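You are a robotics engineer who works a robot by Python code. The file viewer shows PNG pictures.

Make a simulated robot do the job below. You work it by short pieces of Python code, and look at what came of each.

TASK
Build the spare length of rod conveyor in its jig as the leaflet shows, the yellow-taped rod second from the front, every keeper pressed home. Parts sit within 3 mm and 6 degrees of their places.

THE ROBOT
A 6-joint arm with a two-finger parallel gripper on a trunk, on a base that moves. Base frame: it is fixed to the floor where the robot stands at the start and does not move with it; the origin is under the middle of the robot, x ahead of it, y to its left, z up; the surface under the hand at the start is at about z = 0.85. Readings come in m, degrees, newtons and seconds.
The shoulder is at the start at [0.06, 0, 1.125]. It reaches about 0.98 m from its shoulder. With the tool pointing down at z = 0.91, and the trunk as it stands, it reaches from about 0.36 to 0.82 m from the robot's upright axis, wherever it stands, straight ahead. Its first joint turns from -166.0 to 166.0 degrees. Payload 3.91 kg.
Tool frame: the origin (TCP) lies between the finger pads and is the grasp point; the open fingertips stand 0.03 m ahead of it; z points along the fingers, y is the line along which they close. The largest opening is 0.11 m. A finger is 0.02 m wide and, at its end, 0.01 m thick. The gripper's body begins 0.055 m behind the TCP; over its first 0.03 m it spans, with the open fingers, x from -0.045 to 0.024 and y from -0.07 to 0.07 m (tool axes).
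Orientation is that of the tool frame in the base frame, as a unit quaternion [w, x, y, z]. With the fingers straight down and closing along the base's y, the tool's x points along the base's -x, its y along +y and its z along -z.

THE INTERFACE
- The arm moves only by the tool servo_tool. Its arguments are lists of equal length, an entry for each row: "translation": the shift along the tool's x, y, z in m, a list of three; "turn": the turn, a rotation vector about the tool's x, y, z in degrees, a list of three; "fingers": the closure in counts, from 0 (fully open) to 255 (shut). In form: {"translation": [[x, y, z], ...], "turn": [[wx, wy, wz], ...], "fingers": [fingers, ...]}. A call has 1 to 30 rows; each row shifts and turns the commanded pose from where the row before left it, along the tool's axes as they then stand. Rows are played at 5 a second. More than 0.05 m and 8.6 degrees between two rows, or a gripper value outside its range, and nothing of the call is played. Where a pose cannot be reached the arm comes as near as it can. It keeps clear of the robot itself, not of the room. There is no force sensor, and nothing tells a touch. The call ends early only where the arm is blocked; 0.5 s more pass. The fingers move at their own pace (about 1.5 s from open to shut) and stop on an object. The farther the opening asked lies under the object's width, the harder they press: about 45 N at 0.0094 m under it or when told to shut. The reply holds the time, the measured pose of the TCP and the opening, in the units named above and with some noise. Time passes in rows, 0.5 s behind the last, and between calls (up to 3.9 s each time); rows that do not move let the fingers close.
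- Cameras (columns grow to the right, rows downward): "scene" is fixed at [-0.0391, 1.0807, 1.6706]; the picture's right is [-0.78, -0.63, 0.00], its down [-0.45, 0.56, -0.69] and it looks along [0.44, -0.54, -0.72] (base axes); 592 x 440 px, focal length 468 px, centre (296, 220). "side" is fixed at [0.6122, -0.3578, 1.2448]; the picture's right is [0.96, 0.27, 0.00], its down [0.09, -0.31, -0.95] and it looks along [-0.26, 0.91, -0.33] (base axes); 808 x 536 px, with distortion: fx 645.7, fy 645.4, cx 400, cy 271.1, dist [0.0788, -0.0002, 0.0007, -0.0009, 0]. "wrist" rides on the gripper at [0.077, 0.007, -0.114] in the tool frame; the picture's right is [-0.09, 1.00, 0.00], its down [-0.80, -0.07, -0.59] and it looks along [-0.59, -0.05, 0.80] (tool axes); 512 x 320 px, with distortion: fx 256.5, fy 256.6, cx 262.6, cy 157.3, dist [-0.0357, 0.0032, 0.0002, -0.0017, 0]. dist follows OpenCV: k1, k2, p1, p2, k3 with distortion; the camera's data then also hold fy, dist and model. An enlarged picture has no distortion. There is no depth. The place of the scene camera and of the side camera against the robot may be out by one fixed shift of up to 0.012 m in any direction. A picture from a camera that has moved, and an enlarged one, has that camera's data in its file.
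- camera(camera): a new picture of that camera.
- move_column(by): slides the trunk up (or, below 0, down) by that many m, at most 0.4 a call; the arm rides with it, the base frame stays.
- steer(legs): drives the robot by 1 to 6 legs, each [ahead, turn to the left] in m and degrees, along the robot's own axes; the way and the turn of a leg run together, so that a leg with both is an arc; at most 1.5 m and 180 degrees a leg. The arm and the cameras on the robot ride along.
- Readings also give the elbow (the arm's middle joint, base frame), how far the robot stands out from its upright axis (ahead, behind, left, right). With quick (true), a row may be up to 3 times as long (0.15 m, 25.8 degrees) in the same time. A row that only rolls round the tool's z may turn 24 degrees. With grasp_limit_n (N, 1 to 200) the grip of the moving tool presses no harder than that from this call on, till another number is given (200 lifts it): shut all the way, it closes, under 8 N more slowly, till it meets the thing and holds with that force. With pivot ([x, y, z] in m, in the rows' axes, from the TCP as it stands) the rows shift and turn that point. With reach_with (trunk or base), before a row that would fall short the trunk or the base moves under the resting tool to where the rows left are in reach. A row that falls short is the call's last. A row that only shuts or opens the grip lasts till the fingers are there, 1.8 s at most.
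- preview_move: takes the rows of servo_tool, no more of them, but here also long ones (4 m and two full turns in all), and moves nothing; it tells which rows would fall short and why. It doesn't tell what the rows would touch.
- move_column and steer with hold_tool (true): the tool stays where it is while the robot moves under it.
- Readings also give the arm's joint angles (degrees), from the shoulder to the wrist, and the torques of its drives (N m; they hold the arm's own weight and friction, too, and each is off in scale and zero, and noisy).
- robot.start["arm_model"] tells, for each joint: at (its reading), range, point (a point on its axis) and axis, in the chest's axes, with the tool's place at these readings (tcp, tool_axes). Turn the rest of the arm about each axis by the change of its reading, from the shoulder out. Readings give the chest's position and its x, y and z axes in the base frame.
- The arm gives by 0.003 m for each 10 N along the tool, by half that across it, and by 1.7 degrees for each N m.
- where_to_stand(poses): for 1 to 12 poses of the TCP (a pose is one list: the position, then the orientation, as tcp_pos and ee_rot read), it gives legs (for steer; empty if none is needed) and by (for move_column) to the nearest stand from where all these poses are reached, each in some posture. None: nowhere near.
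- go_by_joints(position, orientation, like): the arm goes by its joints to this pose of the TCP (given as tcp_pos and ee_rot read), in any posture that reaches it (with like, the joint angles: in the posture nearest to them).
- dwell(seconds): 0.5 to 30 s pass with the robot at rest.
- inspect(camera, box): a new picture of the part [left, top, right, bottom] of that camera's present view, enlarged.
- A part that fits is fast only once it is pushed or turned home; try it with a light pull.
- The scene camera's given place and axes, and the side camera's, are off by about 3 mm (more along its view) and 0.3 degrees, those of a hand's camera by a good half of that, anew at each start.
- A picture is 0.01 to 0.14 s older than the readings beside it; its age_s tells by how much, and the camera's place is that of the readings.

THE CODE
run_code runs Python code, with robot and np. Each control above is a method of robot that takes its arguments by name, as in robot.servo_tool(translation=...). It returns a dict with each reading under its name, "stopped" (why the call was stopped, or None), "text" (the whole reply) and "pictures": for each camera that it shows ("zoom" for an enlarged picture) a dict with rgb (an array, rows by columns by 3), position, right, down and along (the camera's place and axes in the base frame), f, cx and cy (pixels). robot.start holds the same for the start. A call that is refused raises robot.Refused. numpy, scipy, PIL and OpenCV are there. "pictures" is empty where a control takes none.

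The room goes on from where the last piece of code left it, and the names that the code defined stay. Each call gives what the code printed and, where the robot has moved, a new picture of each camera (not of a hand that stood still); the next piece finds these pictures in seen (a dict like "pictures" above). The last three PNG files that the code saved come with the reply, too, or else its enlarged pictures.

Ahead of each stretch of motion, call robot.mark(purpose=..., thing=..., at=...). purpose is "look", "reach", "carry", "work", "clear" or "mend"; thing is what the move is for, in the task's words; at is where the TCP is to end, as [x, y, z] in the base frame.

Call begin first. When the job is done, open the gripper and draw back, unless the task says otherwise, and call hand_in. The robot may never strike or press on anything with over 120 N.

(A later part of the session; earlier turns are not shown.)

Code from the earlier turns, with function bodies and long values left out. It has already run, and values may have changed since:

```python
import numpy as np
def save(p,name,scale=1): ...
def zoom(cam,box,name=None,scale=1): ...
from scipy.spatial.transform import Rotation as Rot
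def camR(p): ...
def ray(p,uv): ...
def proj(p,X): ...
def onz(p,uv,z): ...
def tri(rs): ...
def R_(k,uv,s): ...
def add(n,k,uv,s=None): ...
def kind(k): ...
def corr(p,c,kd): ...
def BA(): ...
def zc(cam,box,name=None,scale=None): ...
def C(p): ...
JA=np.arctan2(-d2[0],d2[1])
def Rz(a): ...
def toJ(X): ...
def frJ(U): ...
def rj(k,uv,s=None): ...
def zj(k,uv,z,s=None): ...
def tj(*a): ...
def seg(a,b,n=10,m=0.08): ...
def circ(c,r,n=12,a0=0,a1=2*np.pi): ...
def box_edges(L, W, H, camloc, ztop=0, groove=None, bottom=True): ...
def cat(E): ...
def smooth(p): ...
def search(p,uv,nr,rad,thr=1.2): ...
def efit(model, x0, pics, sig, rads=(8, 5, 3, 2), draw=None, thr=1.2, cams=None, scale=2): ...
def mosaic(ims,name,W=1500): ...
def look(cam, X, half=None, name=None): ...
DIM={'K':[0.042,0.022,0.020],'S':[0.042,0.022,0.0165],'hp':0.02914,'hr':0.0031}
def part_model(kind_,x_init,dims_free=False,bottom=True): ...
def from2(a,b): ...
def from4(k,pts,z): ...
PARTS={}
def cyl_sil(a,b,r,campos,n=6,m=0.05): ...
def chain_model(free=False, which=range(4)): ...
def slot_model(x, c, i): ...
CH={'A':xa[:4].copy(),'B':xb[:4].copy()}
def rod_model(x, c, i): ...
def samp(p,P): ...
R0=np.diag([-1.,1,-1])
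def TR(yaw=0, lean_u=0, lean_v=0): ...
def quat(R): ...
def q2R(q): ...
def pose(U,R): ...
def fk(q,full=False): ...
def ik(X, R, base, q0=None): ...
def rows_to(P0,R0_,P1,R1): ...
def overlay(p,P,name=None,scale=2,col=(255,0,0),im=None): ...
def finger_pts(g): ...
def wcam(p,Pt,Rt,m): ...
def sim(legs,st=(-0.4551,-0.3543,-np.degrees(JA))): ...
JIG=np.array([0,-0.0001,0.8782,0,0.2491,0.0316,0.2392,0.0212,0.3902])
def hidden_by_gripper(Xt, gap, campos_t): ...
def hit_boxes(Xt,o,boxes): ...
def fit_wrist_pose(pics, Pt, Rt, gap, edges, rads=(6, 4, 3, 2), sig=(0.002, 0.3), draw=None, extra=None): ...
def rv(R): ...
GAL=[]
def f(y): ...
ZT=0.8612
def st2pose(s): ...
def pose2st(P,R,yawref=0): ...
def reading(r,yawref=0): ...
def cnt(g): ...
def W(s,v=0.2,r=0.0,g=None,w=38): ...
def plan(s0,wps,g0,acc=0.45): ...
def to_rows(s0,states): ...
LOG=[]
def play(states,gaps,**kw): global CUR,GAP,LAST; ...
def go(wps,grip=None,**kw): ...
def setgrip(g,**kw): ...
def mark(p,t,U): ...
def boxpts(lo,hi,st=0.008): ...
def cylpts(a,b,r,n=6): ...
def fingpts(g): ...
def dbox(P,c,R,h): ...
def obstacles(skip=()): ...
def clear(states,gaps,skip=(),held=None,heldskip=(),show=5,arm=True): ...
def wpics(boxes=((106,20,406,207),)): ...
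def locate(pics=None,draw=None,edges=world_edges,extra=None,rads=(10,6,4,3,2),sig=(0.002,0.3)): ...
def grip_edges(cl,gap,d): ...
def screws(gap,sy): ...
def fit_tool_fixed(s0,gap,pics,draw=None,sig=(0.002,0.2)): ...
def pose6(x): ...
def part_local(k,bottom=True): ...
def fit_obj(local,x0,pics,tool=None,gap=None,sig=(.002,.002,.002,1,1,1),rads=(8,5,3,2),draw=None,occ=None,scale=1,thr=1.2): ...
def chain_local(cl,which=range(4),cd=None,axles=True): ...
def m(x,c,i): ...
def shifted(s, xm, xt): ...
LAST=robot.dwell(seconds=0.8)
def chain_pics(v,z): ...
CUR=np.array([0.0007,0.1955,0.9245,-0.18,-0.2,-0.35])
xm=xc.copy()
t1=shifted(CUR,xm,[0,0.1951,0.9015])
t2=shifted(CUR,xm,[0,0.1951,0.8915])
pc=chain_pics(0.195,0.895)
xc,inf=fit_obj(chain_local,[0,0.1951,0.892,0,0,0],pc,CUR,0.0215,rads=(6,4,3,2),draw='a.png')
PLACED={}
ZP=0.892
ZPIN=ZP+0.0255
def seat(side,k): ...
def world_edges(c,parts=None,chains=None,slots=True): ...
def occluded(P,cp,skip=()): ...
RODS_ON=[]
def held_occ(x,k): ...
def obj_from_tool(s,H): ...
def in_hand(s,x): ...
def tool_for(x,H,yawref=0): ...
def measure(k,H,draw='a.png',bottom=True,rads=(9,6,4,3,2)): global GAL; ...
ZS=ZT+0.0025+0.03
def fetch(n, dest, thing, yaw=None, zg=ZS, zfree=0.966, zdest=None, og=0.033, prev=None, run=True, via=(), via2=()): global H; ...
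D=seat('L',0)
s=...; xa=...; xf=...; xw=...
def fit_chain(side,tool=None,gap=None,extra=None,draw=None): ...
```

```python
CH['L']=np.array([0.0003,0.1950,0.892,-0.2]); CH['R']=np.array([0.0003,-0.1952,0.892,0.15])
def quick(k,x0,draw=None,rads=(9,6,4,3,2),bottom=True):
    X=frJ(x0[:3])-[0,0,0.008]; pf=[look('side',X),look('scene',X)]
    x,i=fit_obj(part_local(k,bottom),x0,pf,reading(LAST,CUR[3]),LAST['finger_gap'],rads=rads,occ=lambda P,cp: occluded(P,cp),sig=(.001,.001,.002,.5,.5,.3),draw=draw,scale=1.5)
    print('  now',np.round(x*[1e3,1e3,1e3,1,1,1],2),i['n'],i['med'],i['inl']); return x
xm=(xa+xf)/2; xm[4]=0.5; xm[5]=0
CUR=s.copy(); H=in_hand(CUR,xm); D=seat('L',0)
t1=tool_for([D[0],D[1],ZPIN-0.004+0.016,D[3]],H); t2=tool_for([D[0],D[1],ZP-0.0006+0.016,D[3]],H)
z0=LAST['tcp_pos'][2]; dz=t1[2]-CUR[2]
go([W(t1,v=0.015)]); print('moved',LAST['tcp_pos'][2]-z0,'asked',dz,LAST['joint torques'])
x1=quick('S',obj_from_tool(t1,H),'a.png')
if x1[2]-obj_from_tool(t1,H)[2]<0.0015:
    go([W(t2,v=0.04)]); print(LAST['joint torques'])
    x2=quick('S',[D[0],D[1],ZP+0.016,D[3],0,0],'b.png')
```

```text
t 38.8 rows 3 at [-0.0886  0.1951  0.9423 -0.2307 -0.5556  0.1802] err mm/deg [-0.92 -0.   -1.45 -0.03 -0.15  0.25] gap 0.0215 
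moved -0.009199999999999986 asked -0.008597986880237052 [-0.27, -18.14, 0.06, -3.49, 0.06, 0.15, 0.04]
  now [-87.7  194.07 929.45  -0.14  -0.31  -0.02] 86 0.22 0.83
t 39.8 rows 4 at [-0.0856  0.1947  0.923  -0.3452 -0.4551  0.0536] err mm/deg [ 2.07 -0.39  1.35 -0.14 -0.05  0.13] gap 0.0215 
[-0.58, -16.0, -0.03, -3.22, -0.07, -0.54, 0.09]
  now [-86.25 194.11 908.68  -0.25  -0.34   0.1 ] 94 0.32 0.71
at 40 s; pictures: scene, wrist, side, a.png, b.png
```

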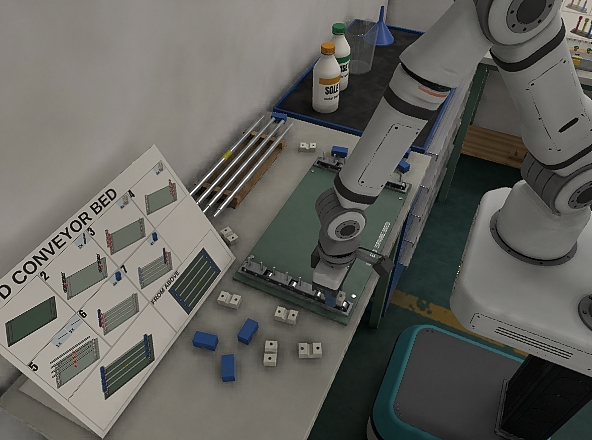

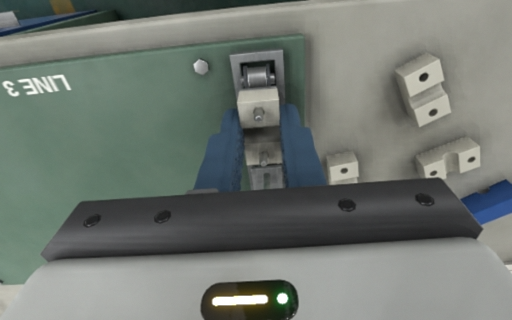

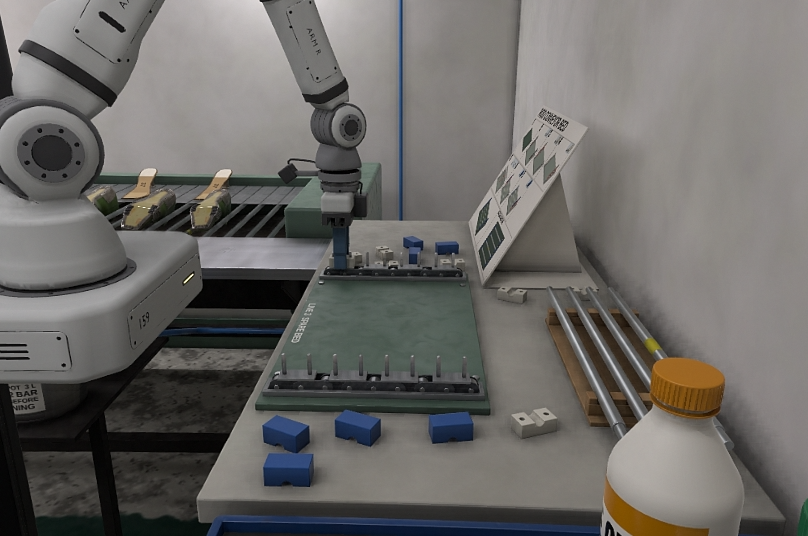

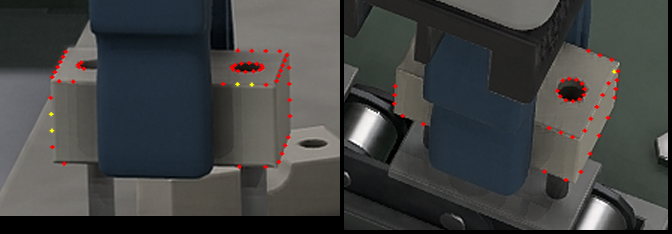

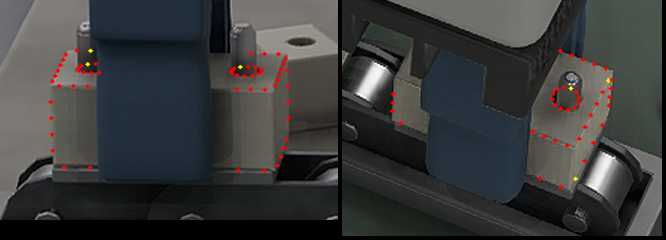

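```python
s=locate(wpics(((20,0,276,160),(236,0,492,160),(190,30,340,124))),extra=held_occ(x2,'S'),sig=(0.001,0.2))
xl=fit_chain('L',s,0.0215,held_occ(x2,'S'))
print(obj_from_tool(s,H))
for l in LOG: print(l[0],l[5],l[4])
zc('wrist',[200,40,325,118],'a.png'); look('scene',frJ(x2[:3]),name='b.png'); look('side',frJ(x2[:3]),name='c.png')
```

```text
seen [-0.087   0.1945  0.9233 -0.19   -0.4724  0.198 ] vs cmd [ 0.68 -0.56  1.67  0.02 -0.07  0.27] G [-2.72 -2.59  1.91] dR [0.14 0.05 0.15] 141 0.25 0.94
chain L [  0.53 194.47 892.06  -0.04  -0.1    0.36] 545 0.28 0.93
[-0.0865  0.1948  0.9091 -0.1867 -0.0663  0.2708]
13.3 [26.2, 40.3, 0.0, 99.9, -0.3, 39.7, -25.5] [0.04, -24.22, 0.13, -4.31, -0.02, -0.01, 0.03]
15.0 [26.4, 44.0, 0.0, 101.2, 0.3, 34.5, -26.2] [-0.62, -25.27, 0.14, -3.9, 0.04, -0.02, 0.08]
17.4 [17.2, 30.5, 0.0, 126.0, 0.4, 23.1, -17.1] [-0.61, -21.52, 0.11, -3.71, 0.02, 0.14, 0.1]
18.9 [17.2, 32.0, 0.0, 126.1, 0.3, 21.5, -17.6] [-0.62, -20.88, 0.08, -3.69, 0.09, 0.13, 0.09]
19.6 [17.2, 32.1, 0.0, 126.0, 0.3, 21.6, -17.6] [-0.4, -19.84, -0.07, -2.57, 0.05, 0.02, 0.07]
23.6 [-2.7, 45.5, 0.0, 89.3, 0.2, 45.3, 91.7] [-0.4, -26.92, 0.19, -4.71, 0.07, -0.06, 0.05]
26.2 [-2.6, 49.2, 0.0, 89.4, -0.4, 41.4, 92.6] [-0.21, -27.11, 0.21, -4.66, 0.11, 0.16, 0.03]
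30.5 [-33.5, 35.9, 0.0, 113.3, -0.5, 31.3, 34.4] [-0.32, -24.41, 0.1, -4.11, 0.04, 0.02, 0.08]
31.7 [-33.5, 37.2, 0.0, 113.8, -0.6, 28.9, 34.5] [0.02, -21.89, -0.06, -3.84, 0.14, 0.27, -0.06]
32.7 [-33.7, 37.3, 0.0, 113.8, -1.6, 28.9, 35.6] [-0.28, -21.64, -0.11, -3.69, 0.04, -0.04, 0.09]
35.8 [-45.5, 37.9, 0.0, 118.0, 0.2, 24.2, 42.9] [-0.54, -21.25, 0.06, -3.12, 0.03, -0.03, 0.11]
37.7 [-40.2, 26.3, 0.0, 126.5, -0.3, 27.1, 40.9] [-0.38, -18.9, 0.16, -3.45, 0.05, 0.0, 0.09]
38.8 [-39.8, 27.4, 0.0, 126.5, 1.0, 26.3, 39.3] [-0.27, -18.14, 0.06, -3.49, 0.06, 0.15, 0.04]
39.8 [-39.8, 30.4, 0.0, 126.3, 0.9, 23.6, 39.5] [-0.58, -16.0, -0.03, -3.22, -0.07, -0.54, 0.09]
at 40 s; pictures: a.png, b.png, c.png
```

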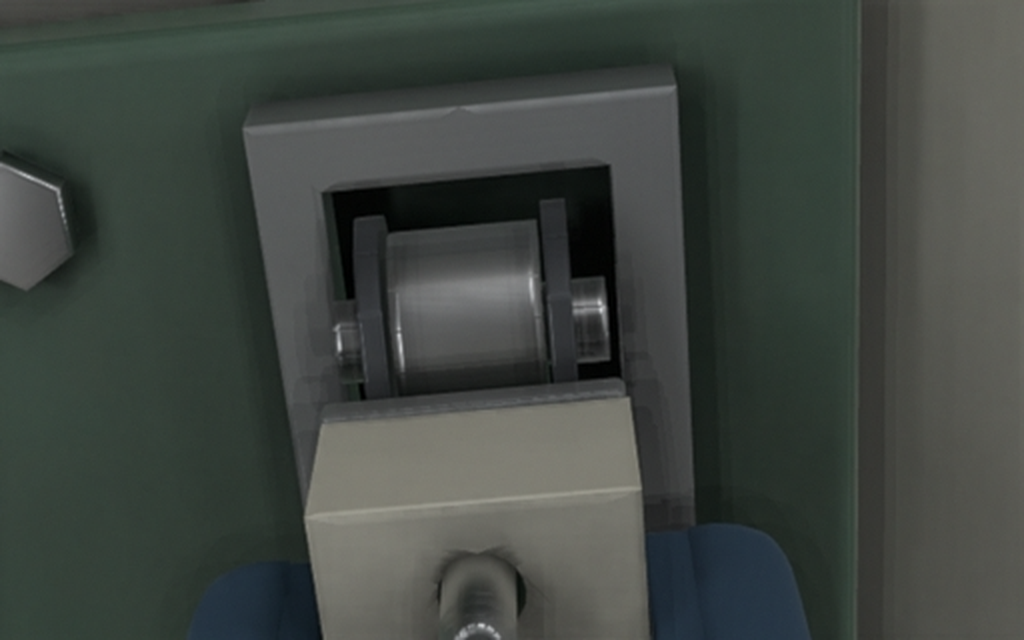

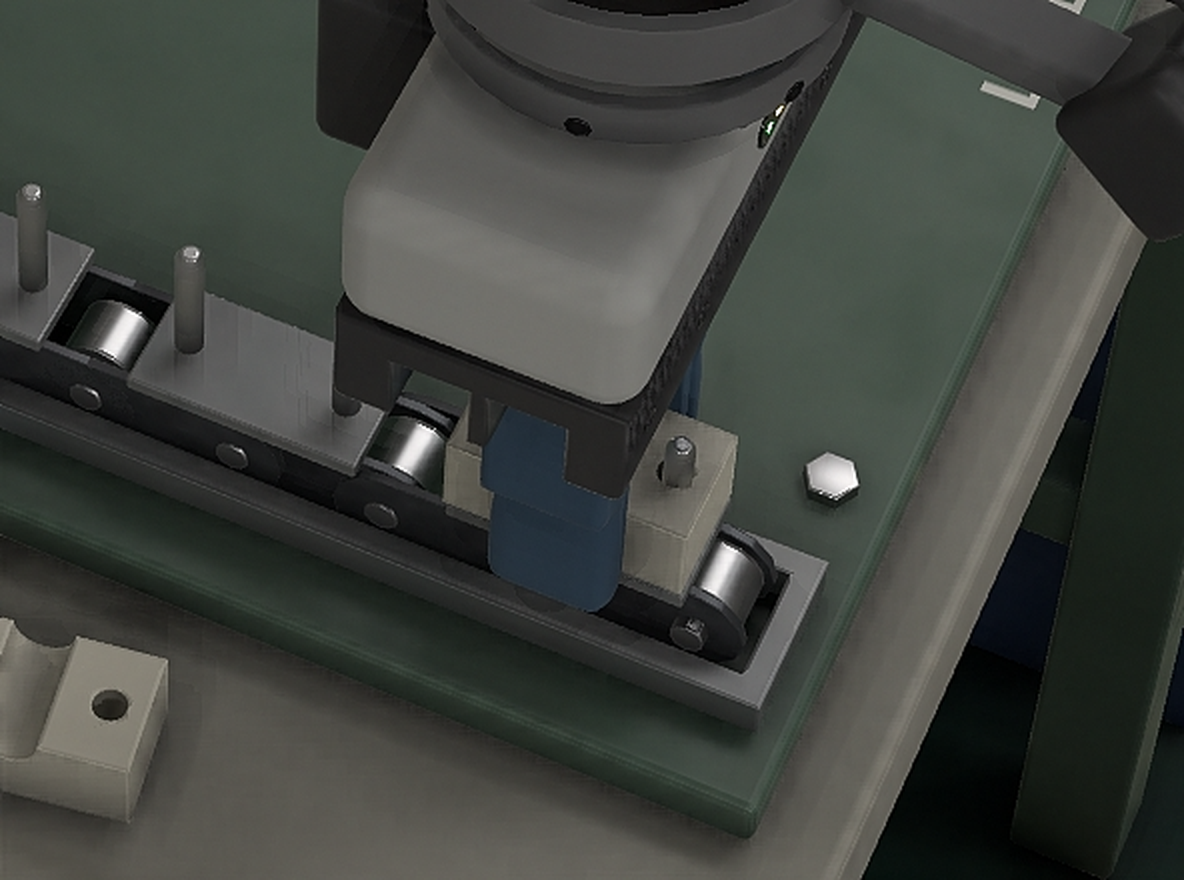

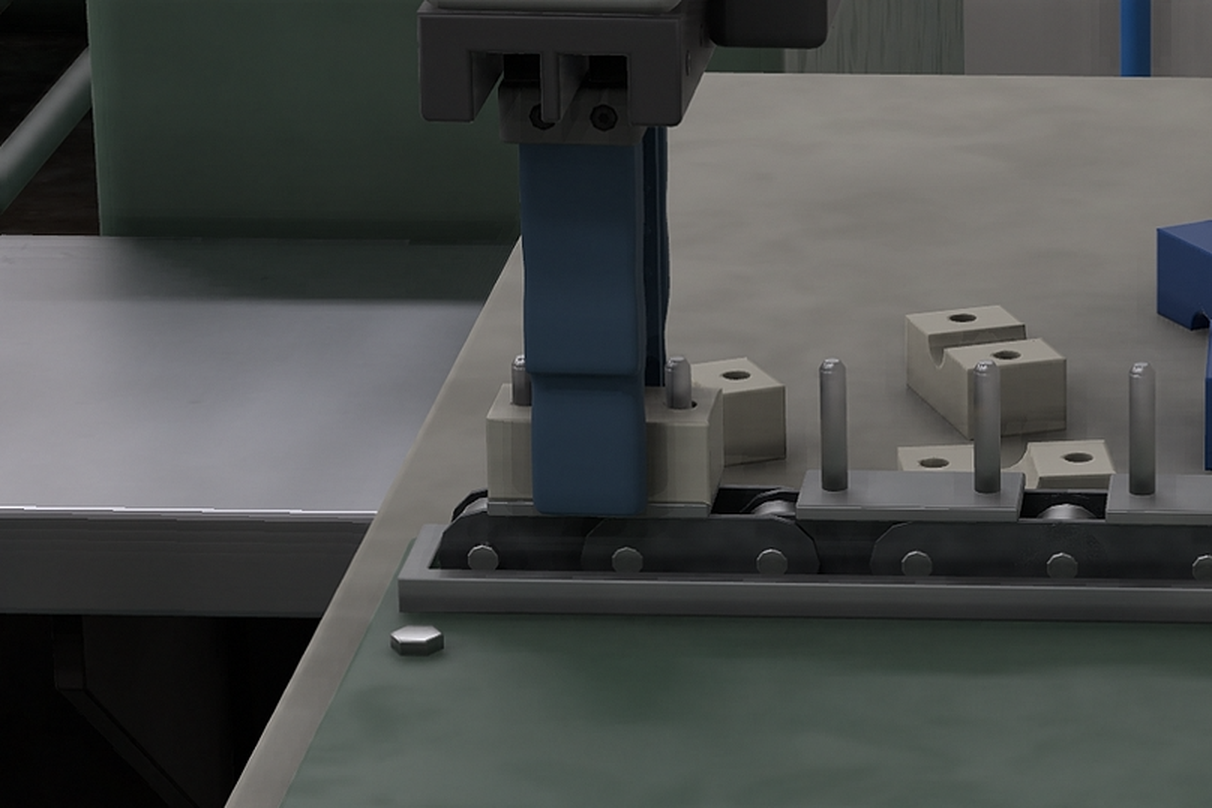

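```python
CH['L']=np.array([0.0005,0.1945,0.892,-0.04]); ZS=ZT+0.0035+0.03
def note_placed(n,side,k,ztop):
    d=seat(side,k); PARTS[n]=np.array([d[0],d[1],ztop,d[3]]); PLACED[n]=(side,k)
def update_placed():
    for n,(side,k) in PLACED.items():
        d=seat(side,k); PARTS[n][[0,1,3]]=d[[0,1,3]]
def anchor(s,ka=0.4):
    global CUR
    c=CUR.copy(); c[:3]=s[:3]; c[3:]+=ka*(s[3:]-c[3:]); CUR=c
def rechain(side,s=None,x=None,k='S'):
    xl=fit_chain(side,s,LAST['finger_gap'],held_occ(x,k) if x is not None else None); CH[side]=np.array([xl[0],xl[1],0.892,xl[3]]); update_placed()
def world_edges(c,parts=None,chains=None,slots=True):
    E=[slot_model(JIG,c,0)]*2; cp=np.array(c['position'])
    for n in PARTS:
        if n in('S8','K5') or n in PLACED: continue
        o,R=pose6(list(PARTS[n])+[0,0]); P,T=part_local(n[0],bottom=False)((cp-o)@R); E.append((P@R.T+o,T@R.T))
    for v in(-0.16,0.16):
        pass
    for sg in(-1,1):
        P,T=seg((sg*0.1296,-0.22,0.8709),(sg*0.1296,0.22,0.8709),2); 
    for n in CH:
        o,R=pose6(list(CH[n])+[0,0]); P,T=chain_local((cp-o)@R,axles=False); E.append((P@R.T+o,T@R.T))
    P,T=cat(E); h=occluded(P,cp); return P[~h],T[~h]
def hover_check(k,side,i):
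    global D,s,xa,xf,xw
    s0=reading(LAST,CUR[3]); rechain(side,s0,obj_from_tool(s0,H),k)
    s,xa,xf,xw=measure(k,H); D=seat(side,i); print('  seat ',np.round(D*[1e3,1e3,1e3,1],2))
note_placed('S1','L',0,ZP+0.016)
c=CUR.copy(); c[0]+=0.0004; c[1]-=0.0005; CUR=c
if fetch('S2',seat('L',1),'saddle',prev='saddle'): hover_check('S','L',1)
```

```text
rows 9 clearance mm: fing-table 2.5@8, fing-S1 5.5@0, fing-S2 5.5@7, fing-jig 5.8@8, fing-chainL 11.8@0
   joints min [-40.  25.   0. 108.  -0.  25.  31.] max [-40.  42.   0. 126.   0.  37.  40.]
rows 8 clearance mm: held-pinsL 2.9@7, fing-pinsL 9.5@7, fing-jig 11.9@0, fing-table 11.9@0, held-jig 19.3@0
   joints min [-40.  29.   0. 108.  -0.  31.  31.] max [-35.  41.   0. 118.   0.  38.  36.]
t 40.6 rows 1 at [-0.0861  0.1955  0.9199 -0.3452 -0.4551  0.0536] err mm/deg [ 1.15  0.95 -1.75 -0.14 -0.05  0.13] gap 0.0333 
t 43.5 rows 10 at [-0.0141  0.2585  0.8913  9.3962 -0.1071  0.2327] err mm/deg [ 0.6   0.89 -2.4   0.1  -0.11  0.23] gap 0.021 
t 45.5 rows 8 at [-0.0291  0.1953  0.9503  0.0091 -0.0131 -0.1139] err mm/deg [-0.45  0.8  -2.51  0.05 -0.01 -0.11] gap 0.021 
chain L [  0.74 194.4  892.08  -0.03  -0.1    0.35] 578 0.26 0.94
seen [-0.03    0.1953  0.9521 -0.1862  0.2724 -0.1983] vs cmd [-1.37  0.75 -0.72 -0.15  0.27 -0.2 ] G [-2.29 -2.36  3.39] dR [-0.02 -0.3  -0.2 ] 294 0.37 0.8
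  all   [-29.89 195.19 936.56   0.11  -0.43  -0.54] 145 0.38 0.84
  fixed [-29.87 195.19 936.6    0.29  -0.17  -0.27] 99 0.2 0.87
  wrist [-29.96 195.18 936.63  -0.04  -0.65  -0.55] 44 0.43 0.82
  seat  [-28.41 194.42 892.    -0.03]
at 46 s; pictures: scene, wrist, side, a.png
```

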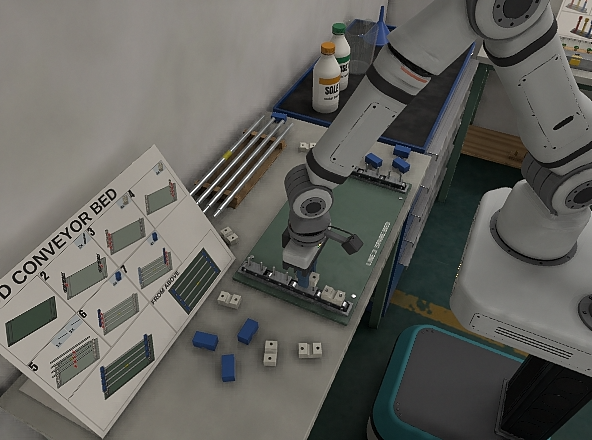

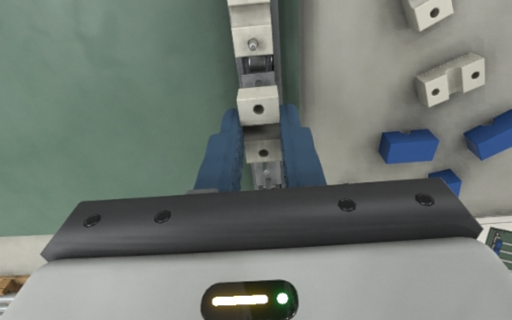

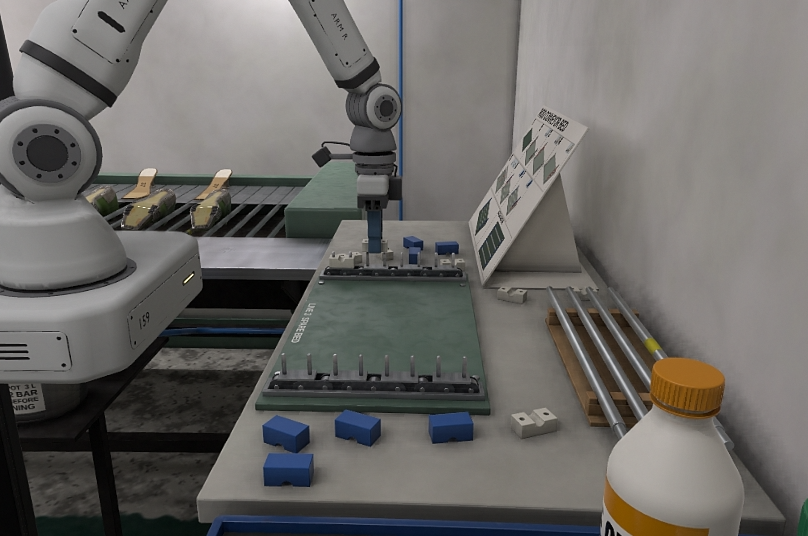

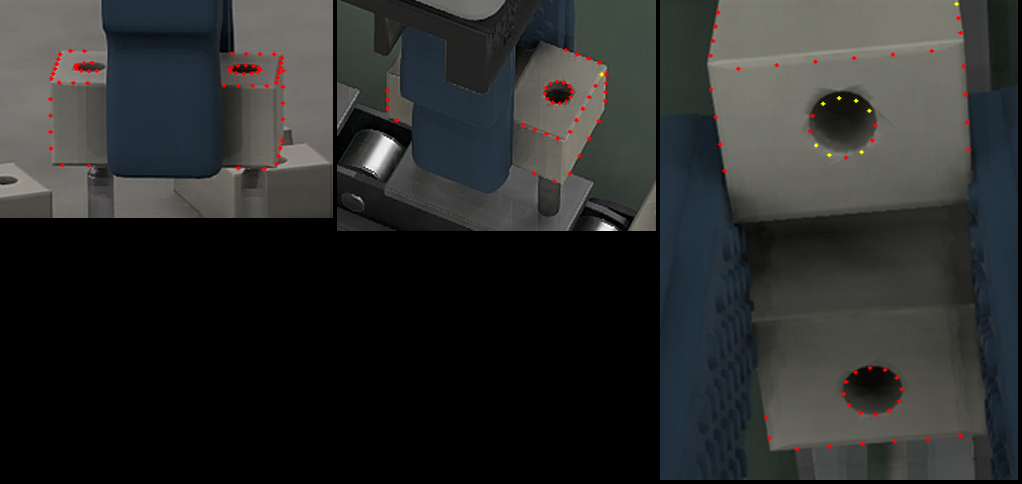

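```python
G=np.array([-0.0018,-0.0024,0.0024])
def foot(x,k):
    o,R=pose6(x); return toJ(o+R@[0,0,-DIM[k][2]])
def step_to(x,k,D,zfoot,v=0.01,extra=()):
    f=foot(x,k); t=CUR.copy(); t[:3]+=np.array([D[0],D[1],zfoot])-f
    if abs(x[3]-D[3])>0.6: t[3]+=D[3]-x[3]
    return t
anchor(np.r_[s[:2],0.9515,s[3:]],0.2)
t=step_to(xf,'S',D,ZPIN+0.0012); go([W(t,v=0.01)])
x1=quick('S',[D[0],D[1],ZPIN+0.0012+0.016,*xf[3:]],'a.png'); print('off mm',(foot(x1,'S')-[D[0],D[1],ZPIN])*1000)
```

```text
t 46.3 rows 2 at [-0.0271  0.1948  0.9499  0.009  -0.127  -0.1008] err mm/deg [ 1.46  0.27  0.3   0.08 -0.18 -0.06] gap 0.021 
  now [-28.11 194.94 934.9    0.18  -0.13  -0.29] 98 0.24 0.82
off mm [0.2574 0.4438 1.3987]
at 46 s; pictures: scene, wrist, side, a.png
```

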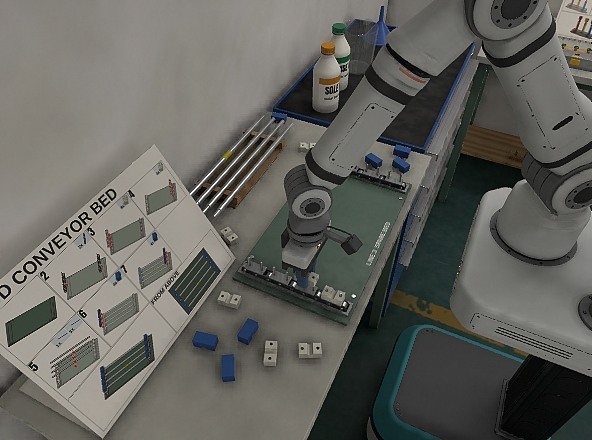

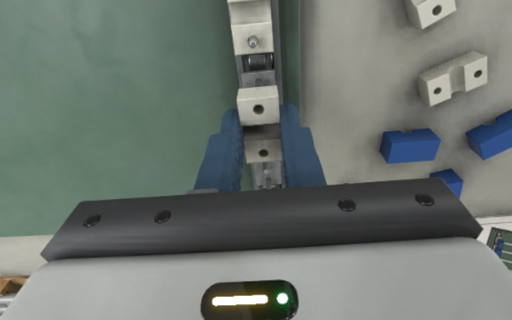

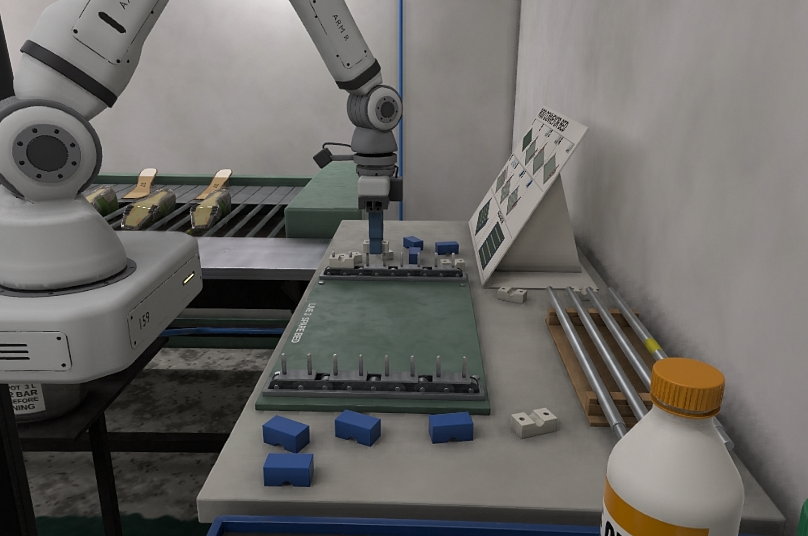

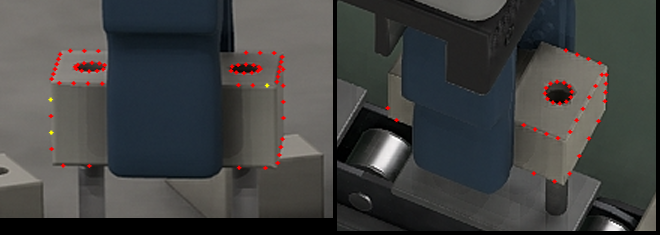

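```python
def insert_saddle(x,D,corr=1.0,draw='a.png'):
    f=foot(x,'S'); d=(np.array([D[0],D[1]])-f[:2])*corr; c=CUR.copy()
    t1=c.copy(); t1[:2]+=d; t1[2]+=ZPIN-0.005-f[2]; t2=t1.copy(); t2[2]+=ZP-0.0002-(ZPIN-0.005)
    wp=[W(t1,v=0.012)]
    if np.linalg.norm(d)>0.0005: t0=t1.copy(); t0[2]=c[2]+min(0,ZPIN+0.001-f[2]); wp=[W(t0,v=0.01,r=0.0005)]+wp
    go(wp); print(LAST['joint torques'])
    x1=quick('S',[D[0],D[1],ZPIN-0.005+0.016,*x[3:]],draw)
    if x1[2]-(ZPIN-0.005+0.016)>0.002: print('NOT ENTERED'); return False
    go([W(t2,v=0.04)]); print(LAST['joint torques'])
    x2=quick('S',[D[0],D[1],ZP+0.016,D[3],0,0],draw,rads=(6,4,3,2))
    return x2[2]<ZP+0.016+0.0015
ok=insert_saddle(x1,D+[-0.0001,0.0003,0,0]); print(ok)
```

```text
t 47.2 rows 3 at [-0.0287  0.1932  0.9437  0.0091 -0.      0.    ] err mm/deg [ 0.2  -1.26  0.5   0.08 -0.05  0.04] gap 0.021 
[-0.58, -20.54, 0.12, -3.74, 0.07, 0.02, 0.07]
  now [-28.69 194.38 929.02  -0.12   0.03  -0.28] 95 0.17 0.84
t 48.1 rows 3 at [-0.0289  0.195   0.9236  0.0091 -0.0131 -0.1139] err mm/deg [-0.    0.53  1.1   0.08 -0.07 -0.07] gap 0.021 
[-0.46, -20.96, 0.25, -3.36, 0.08, 0.01, 0.09]
  now [-28.65 194.68 908.61   0.22   0.46  -0.24] 94 0.43 0.72
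True
at 48 s; pictures: scene, wrist, side, a.png
```

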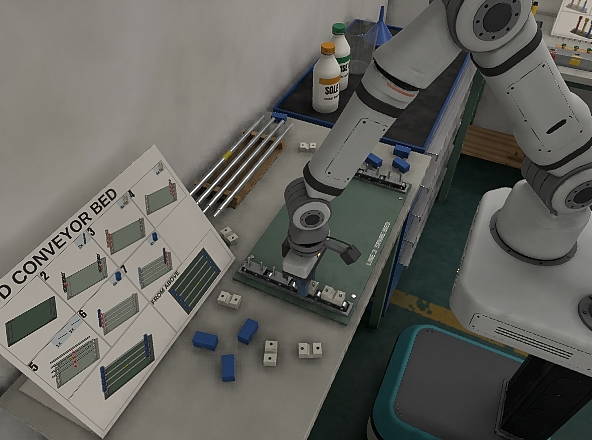

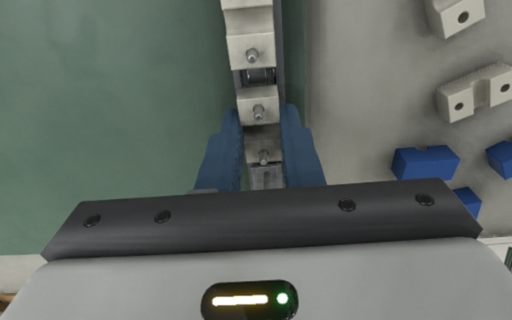

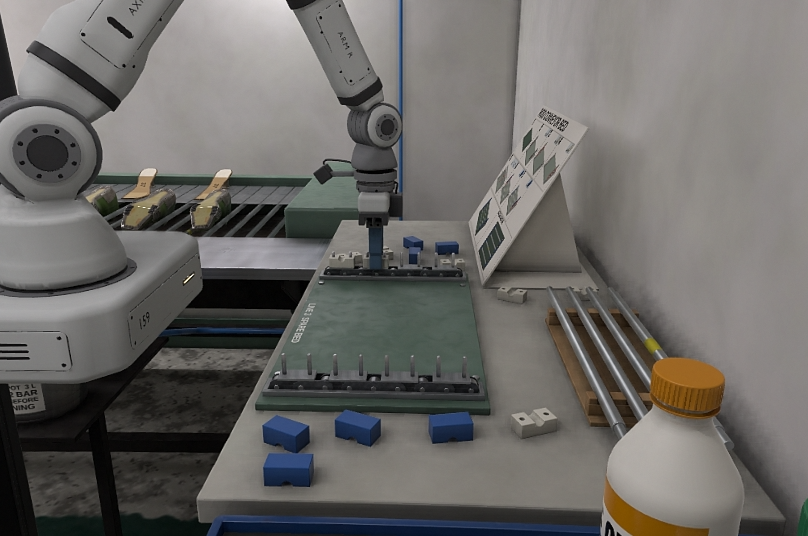

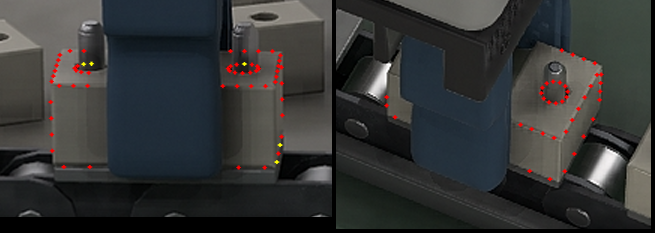

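```python
def hover_check(k,side,i,draw='a.png'):
    global D,s,xa,xf,xw
    s0=reading(LAST,CUR[3]); x0=obj_from_tool(s0,H); rechain(side,s0,x0,k); D=seat(side,i)
    X=frJ(x0[:3])-[0,0,0.008]; pf=[look('side',X),look('scene',X)]; oc=lambda P,cp: occluded(P,cp); gap=LAST['finger_gap']
    xf,inf=fit_obj(part_local(k),x0,pf,s0,gap,rads=(12,8,5,3),occ=oc,sig=(.002,.002,.002,.7,.7,.3))
    x0b=xf.copy(); xf,inf=fit_obj(part_local(k),x0b,pf,s0,gap,rads=(4,3,2),occ=oc,sig=(.002,.002,.002,.7,.7,.3),draw=draw,scale=2)
    s=locate(wpics(((20,0,276,160),(236,0,492,160))),extra=held_occ(xf,k),sig=(0.001,0.2))
    print('  held ',np.round(xf*[1e3,1e3,1e3,1,1,1],2),inf['n'],inf['med'],inf['inl'],' seat',np.round(D*[1e3,1e3,1e3,1],2))
    off=foot(xf,k)-[D[0],D[1],ZPIN]; print('  off mm',np.round(off*1000,2))
    good=inf['inl']>0.7 and inf['n']>50 and np.linalg.norm(off[:2])<0.004
    s_=s.copy(); s_[:3]=(2*s[:3]+s0[:3])/3; s_[3:]=(s[3:]+s0[3:])/2; anchor(s_,0.4)
    return good
def aim(side,i):
    d=seat(side,i).copy(); nom=np.array([(i-1.5)*0.0583,0.1950 if side=='L' else -0.1952]); d[:2]+=np.clip(nom-d[:2],-0.0002,0.0002); return d
def place_saddle(n,side,i):
    if not hover_check('S',side,i): print('CHECK'); return False
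    x=xf; A=aim(side,i)
    for it in range(2):
        if np.linalg.norm(foot(x,'S')[:2]-A[:2])<(0.0009 if it==0 else 0.0007) and abs(x[3]-A[3])<1: break
        go([W(step_to(x,'S',A,ZPIN+0.0013),v=0.01)])
        x=quick('S',[A[0],A[1],ZPIN+0.0013+0.016,*x[3:]],'b.png'); print('  off mm',np.round((foot(x,'S')-[A[0],A[1],ZPIN])*1000,2))
    ok=insert_saddle(x,A,draw='c.png')
    if ok: note_placed(n,side,i,ZP+0.016)
    return ok
note_placed('S2','L',1,ZP+0.016)
if fetch('S4',seat('L',2),'saddle',prev='saddle'): print(place_saddle('S4','L',2))
```

```text
rows 11 clearance mm: fing-table 2.5@10, fing-S2 5.5@0, fing-S4 5.5@9, fing-chainL 11.6@0, fing-pinsL 14.0@0
   joints min [-50.  28.   0. 112.  -0.  28.  23.] max [-35.  40.   0. 118.   0.  36.  36.]
rows 10 clearance mm: held-pinsL 2.9@9, fing-pinsL 9.5@9, fing-table 13.1@0, held-S2 20.5@9, held-chainL 28.5@9
   joints min [-50.  32.   0. 108.  -0.  29.  23.] max [-32.  39.   0. 112.   0.  38.  32.]
t 48.9 rows 1 at [-0.0288  0.1949  0.9232  0.0091 -0.0131 -0.1139] err mm/deg [ 0.1   0.51  0.7   0.08 -0.07 -0.07] gap 0.0333 
t 52.2 rows 12 at [-0.0858  0.305   0.8951 27.1515 -0.1418  0.2134] err mm/deg [ 1.93 -0.52  1.4  -0.08 -0.14  0.21] gap 0.0208 
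t 54.6 rows 10 at [ 0.0297  0.1943  0.9534 -0.2313 -0.2143  0.1404] err mm/deg [-0.2  -0.11  0.7  -0.2  -0.21  0.14] gap 0.0208 
chain L [  0.73 194.43 892.1   -0.04  -0.1    0.39] 509 0.26 0.91
seen [ 0.0309  0.1944  0.953  -0.0743 -0.2576  0.2791] vs cmd [ 1.01 -0.01  0.29 -0.05 -0.26  0.28] G [-0.65 -2.03  1.99] dR [0.13 0.07 0.16] 228 0.38 0.81
  held  [ 29.63 194.43 935.96  -0.28  -0.21   0.15] 102 0.19 0.81  seat [ 29.88 194.41 892.    -0.04]
  off mm [-0.3   0.06  2.46]
t 55.7 rows 4 at [ 0.0295  0.1939  0.9474 -0.2313 -0.2143  0.1404] err mm/deg [-1.1  -0.57  1.73 -0.15 -0.12  0.06] gap 0.0208 
[-0.43, -23.05, 0.06, -3.91, 0.07, -0.02, 0.06]
  now [ 29.76 194.61 928.32  -0.18  -0.21   0.12] 106 0.23 0.89
t 56.7 rows 3 at [ 0.0304  0.1939  0.9257 -0.1178  0.0263  0.2276] err mm/deg [-0.17 -0.58  0.73 -0.04  0.12  0.14] gap 0.0208 
[-0.78, -22.14, 0.17, -3.08, 0.0, 0.3, 0.13]
  now [ 29.35 194.47 908.33  -0.05  -0.08   0.08] 99 0.33 0.76
True
at 57 s; pictures: scene, wrist, side, a.png, c.png
```

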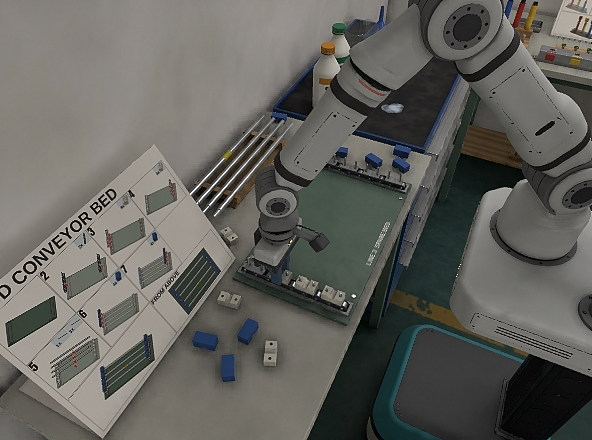

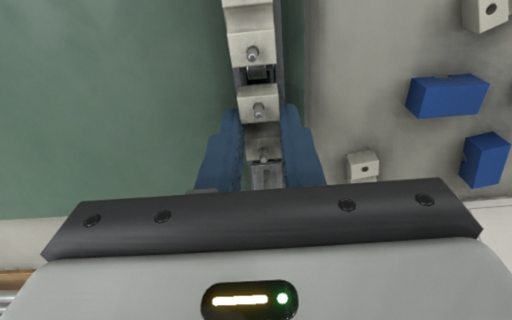

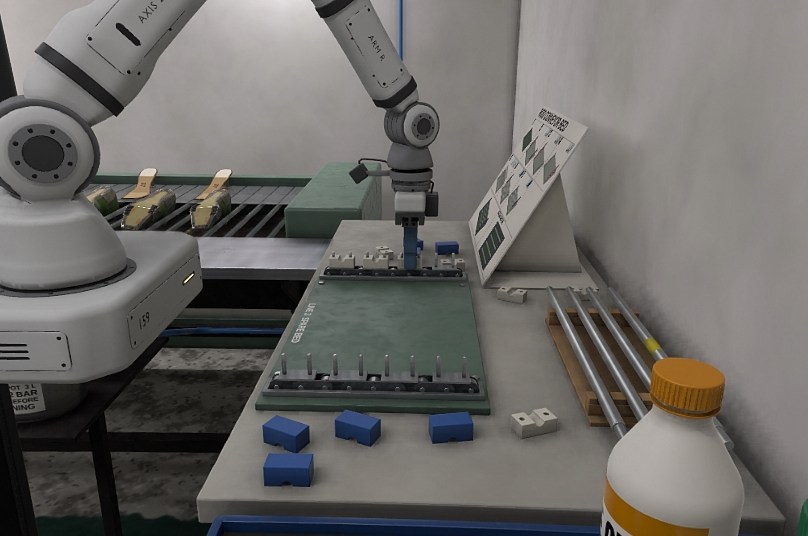

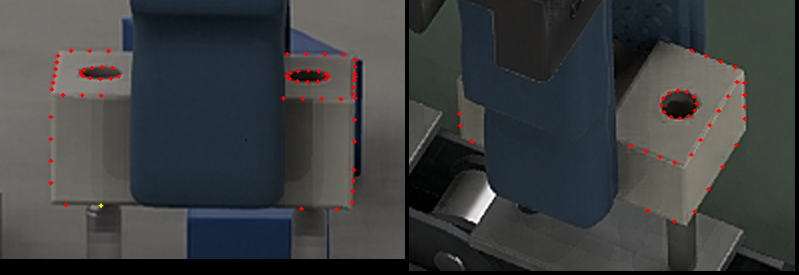

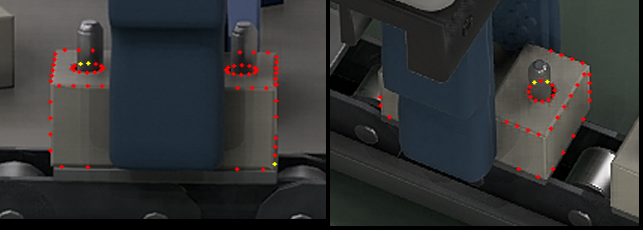

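```python
if fetch('S3',seat('L',3),'saddle',prev='saddle'): print(place_saddle('S3','L',3))
```

```text
rows 10 clearance mm: fing-table 2.5@9, fing-S4 5.4@0, fing-S3 5.5@8, fing-chainL 13.4@0, fing-pinsL 13.9@0
   joints min [-34.  34.   0.  85.  -0.  34.  26.] max [-31.  52.   0. 109.   0.  49.  32.]
rows 8 clearance mm: held-pinsL 2.9@7, fing-pinsL 9.6@7, fing-table 12.8@0, held-S4 20.5@7, held-leaflet 22.6@0
   joints min [-34.  39.   0.  85.  -0.  42.  26.] max [-28.  51.   0.  98.   0.  49.  29.]
t 57.7 rows 1 at [ 0.0309  0.1945  0.9242 -0.1177 -0.1006  0.127 ] err mm/deg [ 0.28  0.03 -0.77 -0.04 -0.01  0.04] gap 0.0333 
t 60.8 rows 11 at [0.1049 0.2739 0.894  8.6992 0.1189 0.1101] err mm/deg [-0.21 -1.02  0.3  -0.2   0.12  0.11] gap 0.021 
t 62.9 rows 8 at [ 0.0886  0.1934  0.9533  0.0091 -0.      0.    ] err mm/deg [ 0.45 -0.97  0.32  0.04 -0.    0.  ] gap 0.021 
chain L [  0.64 194.46 892.1   -0.03  -0.1    0.4 ] 448 0.26 0.92
seen [ 0.0896  0.195   0.9527  0.1669 -0.0822 -0.1142] vs cmd [ 1.42  0.58 -0.24  0.2  -0.08 -0.11] G [-1.2  -0.68  1.84] dR [-0.13  0.05  0.16] 163 0.45 0.76
  held  [ 89.25 194.68 937.16  -0.21  -0.04  -0.04] 100 0.27 0.83  seat [ 88.09 194.42 892.    -0.03]
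  off mm [1.15 0.25 3.66]
t 63.5 rows 2 at [ 0.0878  0.195   0.9509  0.0091 -0.      0.    ] err mm/deg [-0.15  0.65  0.33 -0.    0.02  0.02] gap 0.021 
  now [ 88.19 194.87 935.71  -0.02  -0.17  -0.02] 99 0.34 0.84
  off mm [0.25 0.25 2.21]
t 64.6 rows 4 at [0.0859 0.1929 0.9432 0.009  0.127  0.1008] err mm/deg [-1.73 -1.24 -0.16 -0.    0.14  0.12] gap 0.021 
[-0.52, -23.82, -0.07, -4.26, 0.14, 0.41, 0.04]
  now [ 87.52 193.9  928.63   0.03  -0.05  -0.06] 103 0.22 0.87
t 65.4 rows 3 at [0.0872 0.1948 0.9235 0.009  0.127  0.1008] err mm/deg [-0.48  0.62  0.84 -0.    0.14  0.12] gap 0.021 
[-0.47, -22.02, -0.1, -3.5, 0.15, 0.22, 0.04]
  now [ 87.79 194.11 908.28   0.07  -0.11  -0.01] 97 0.31 0.78
True
at 65 s; pictures: scene, wrist, side, a.png, b.png, c.png
```

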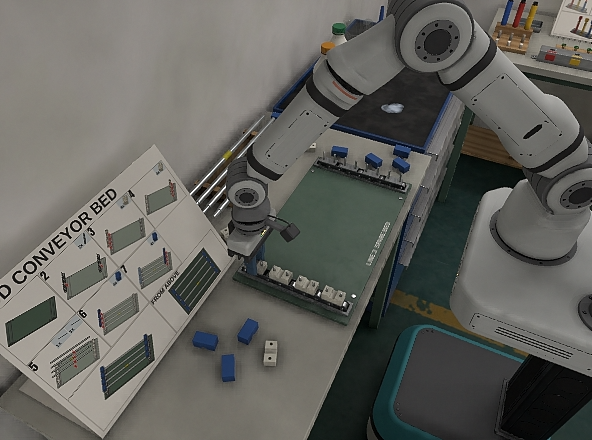

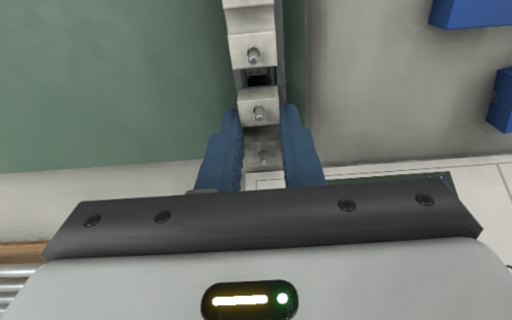

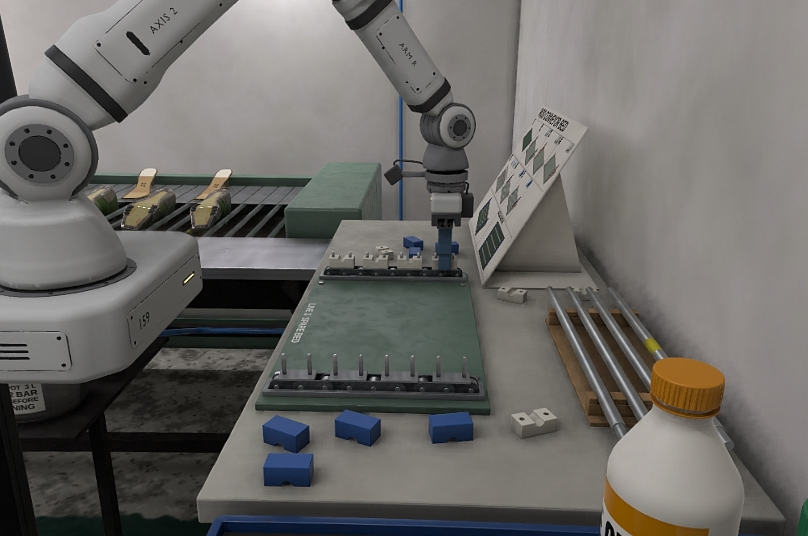

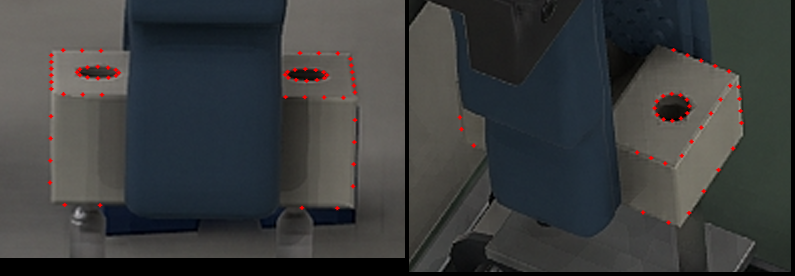

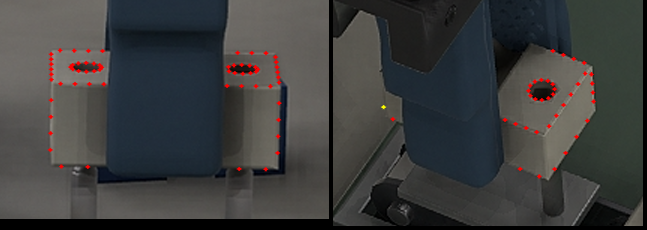

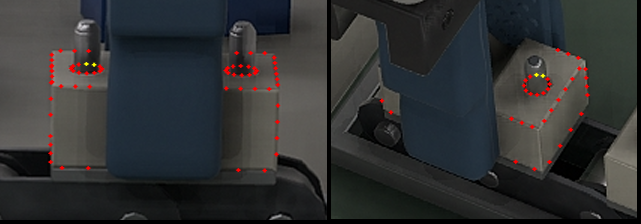

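```python
def grasp_state(p,rel,tilt,tipclear=0.003,zc_=0.011,yawref=None):
    # tool turned by rel about z against the part, then tilted about its closing axis (tilt>0: top leans toward the camera side)
    R=Rz(JA+np.radians(p[3]+rel))@Rot.from_euler('y',-tilt,degrees=True).as_matrix()@R0
    t=np.radians(abs(tilt)); h=tipclear+0.01*np.sin(t); c=frJ([p[0],p[1],ZT+zc_])
    tip=c+R[:,2]*(zc_-h)/np.cos(t); return pose2st(tip-R[:,2]*0.03,R,p[3]+rel if yawref is None else yawref)
for n,opts in(('S7',[(0,0),(0,15),(0,25),(0,30),(90,0),(90,15),(90,25),(-90,-15),(-90,-25)]),('S8',[(90,0),(90,15),(90,20),(90,25),(90,30),(-90,-25),(0,30),(0,45)])):
    for rel,tilt in opts:
        g=0.033 if rel==0 else 0.053; s_=grasp_state(PARTS[n],rel,tilt); print(n,rel,tilt,np.round(s_,3),end=' ')
        clear([s_],[g],skip=(n,'table'),show=4)
```

```text
S7 0 0 [  0.196   0.127   0.894 -25.129  -0.      0.   ] rows 1 clearance mm: hand-leaflet -2.4@0, fing-leaflet 11.2@0, fing-stand 20.9@0, arm-leaflet 39.0@0
   joints min [-18.  54.   0.  81.  -0.  45.  44.] max [-18.  54.   0.  81.  -0.  45.  44.]
S7 0 15 [  0.19    0.13    0.896 -24.374  13.636  -6.31 ] rows 1 clearance mm: hand-leaflet -2.7@0, fing-leaflet 4.9@0, fing-stand 21.4@0, fing-jig 39.9@0
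   joints min [-22.  50.   0.  91. -22.  31.  66.] max [-22.  50.   0.  91. -22.  31.  66.]
S7 0 25 [  0.186   0.132   0.896 -23.03   22.888 -10.339] rows 1 clearance mm: hand-leaflet -2.8@0, fing-leaflet 2.5@0, fing-stand 21.5@0, hand-pinsL 30.1@0
   joints min [-25.  48.   0.  97. -48.  26.  92.] max [-25.  48.   0.  97. -48.  26.  92.]
S7 0 30 [  0.184   0.133   0.895 -22.107  27.596 -12.259] rows 1 clearance mm: hand-leaflet -1.2@0, fing-leaflet 0.9@0, hand-pinsL 17.5@0, fing-stand 21.4@0
   joints min [-27.  48.   0.  99. -62.  26. 108.] max [-27.  48.   0.  99. -62.  26. 108.]
S7 90 0 [ 0.196  0.127  0.894 64.871 -0.     0.   ] rows 1 clearance mm: hand-leaflet -1.1@0, fing-rod0 9.1@0, fing-leaflet 16.4@0, fing-stand 24.6@0
   joints min [-18.  54.   0.  81.  -0.  45. -46.] max [-18.  54.   0.  81.  -0.  45. -46.]
S7 90 15 [ 0.193  0.121  0.896 64.099  6.492 13.552] rows 1 clearance mm: fing-rod0 9.1@0, fing-leaflet 21.8@0, hand-leaflet 22.5@0, fing-stand 24.0@0
   joints min [-14.  50.   0.  91.  22.  32. -69.] max [-14.  50.   0.  91.  22.  32. -69.]
S7 90 25 [ 0.191  0.117  0.896 62.637 11.201 22.496] rows 1 clearance mm: fing-rod0 9.9@0, fing-leaflet 21.5@0, fing-jig 24.2@0, fing-stand 25.0@0
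   joints min [-11.  49.   0.  96.  47.  28. -94.] max [-11.  49.   0.  96.  47.  28. -94.]
S7 -90 -15 [   0.193    0.121    0.896 -115.901    6.492   13.552] rows 1 clearance mm: hand-leaflet -1.1@0, fing-rod0 9.1@0, fing-leaflet 21.8@0, fing-stand 24.0@0
   joints min [-14.  50.   0.  91.  22.  32. 111.] max [-14.  50.   0.  91.  22.  32. 111.]
S7 -90 -25 [   0.191    0.117    0.896 -117.363   11.201   22.496] rows 1 clearance mm: fing-rod0 9.9@0, fing-leaflet 21.5@0, fing-jig 24.2@0, fing-stand 25.0@0
   joints min [-11.  49.   0.  96.  47.  28.  86.] max [-11.  49.   0.  96.  47.  28.  86.]
S8 90 0 [ 0.308  0.137  0.894 89.7   -0.     0.   ] rows 1 clearance mm: arm-wall 2.0@0, arm-leaflet 2.5@0, hand-wall 7.3@0, hand-leaflet 11.7@0
   joints min [-16.  71.   0.  44.  -0.  65. -73.] max [-16.  71.   0.  44.  -0.  65. -73.]
S8 90 15 [ 0.308  0.13   0.896 89.689  0.08  15.   ] rows 1 clearance mm: hand-wall 7.4@0, fing-rod3 11.5@0, fing-rod1 11.8@0, arm-wall 14.0@0
   joints min [-12.  68.   0.  51.  17.  59. -86.] max [-12.  68.   0.  51.  17.  59. -86.]
S8 90 20 [ 0.308  0.128  0.896 89.681  0.109 20.   ] rows 1 clearance mm: hand-wall 7.4@0, fing-rod3 9.2@0, fing-rod1 9.5@0, fing-rod0 12.9@0
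   joints min [-10.  68.   0.  52.  23.  58. -91.] max [-10.  68.   0.  52.  23.  58. -91.]
S8 90 25 [ 0.308  0.126  0.896 89.669  0.14  25.   ] rows 1 clearance mm: fing-rod3 6.3@0, fing-rod1 6.6@0, hand-wall 7.5@0, fing-rod0 10.8@0
   joints min [ -9.  68.   0.  53.  29.  58. -96.] max [ -9.  68.   0.  53.  29.  58. -96.]
S8 90 30 [ 0.308  0.124  0.895 89.654  0.173 30.   ] rows 1 clearance mm: fing-rod3 3.3@0, fing-rod1 3.6@0, arm-wall 7.0@0, hand-wall 7.5@0
   joints min [  -7.   68.    0.   54.   36.   58. -101.] max [  -7.   68.    0.   54.   36.   58. -101.]
S8 -90 -25 [  0.308   0.126   0.896 -90.331   0.14   25.   ] rows 1 clearance mm: fing-rod3 6.3@0, fing-rod1 6.6@0, hand-wall 7.5@0, fing-rod0 10.8@0
   joints min [-9. 68.  0. 53. 29. 58. 84.] max [-9. 68.  0. 53. 29. 58. 84.]
S8 0 30 [ 0.294  0.137  0.895 -0.26  30.    -0.15 ] rows 1 clearance mm: hand-leaflet -1.5@0, fing-rod1 -1.3@0, fing-rod2 3.1@0, fing-stand 12.7@0
   joints min [-19.  56.   0.  81. -35.  17.  51.] max [-19.  56.   0.  81. -35.  17.  51.]
S8 0 45 [ 0.287  0.137  0.892 -0.212 45.    -0.212] rows 1 clearance mm: hand-leaflet -2.5@0, fing-rod1 -1.3@0, fing-rod2 4.6@0, fing-rod0 8.5@0
   joints min [ -21.   55.    0.   91. -121.   18.  138.] max [ -21.   55.    0.   91. -121.   18.  138.]
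at 65 s; pictures: none, as the robot has not moved
```

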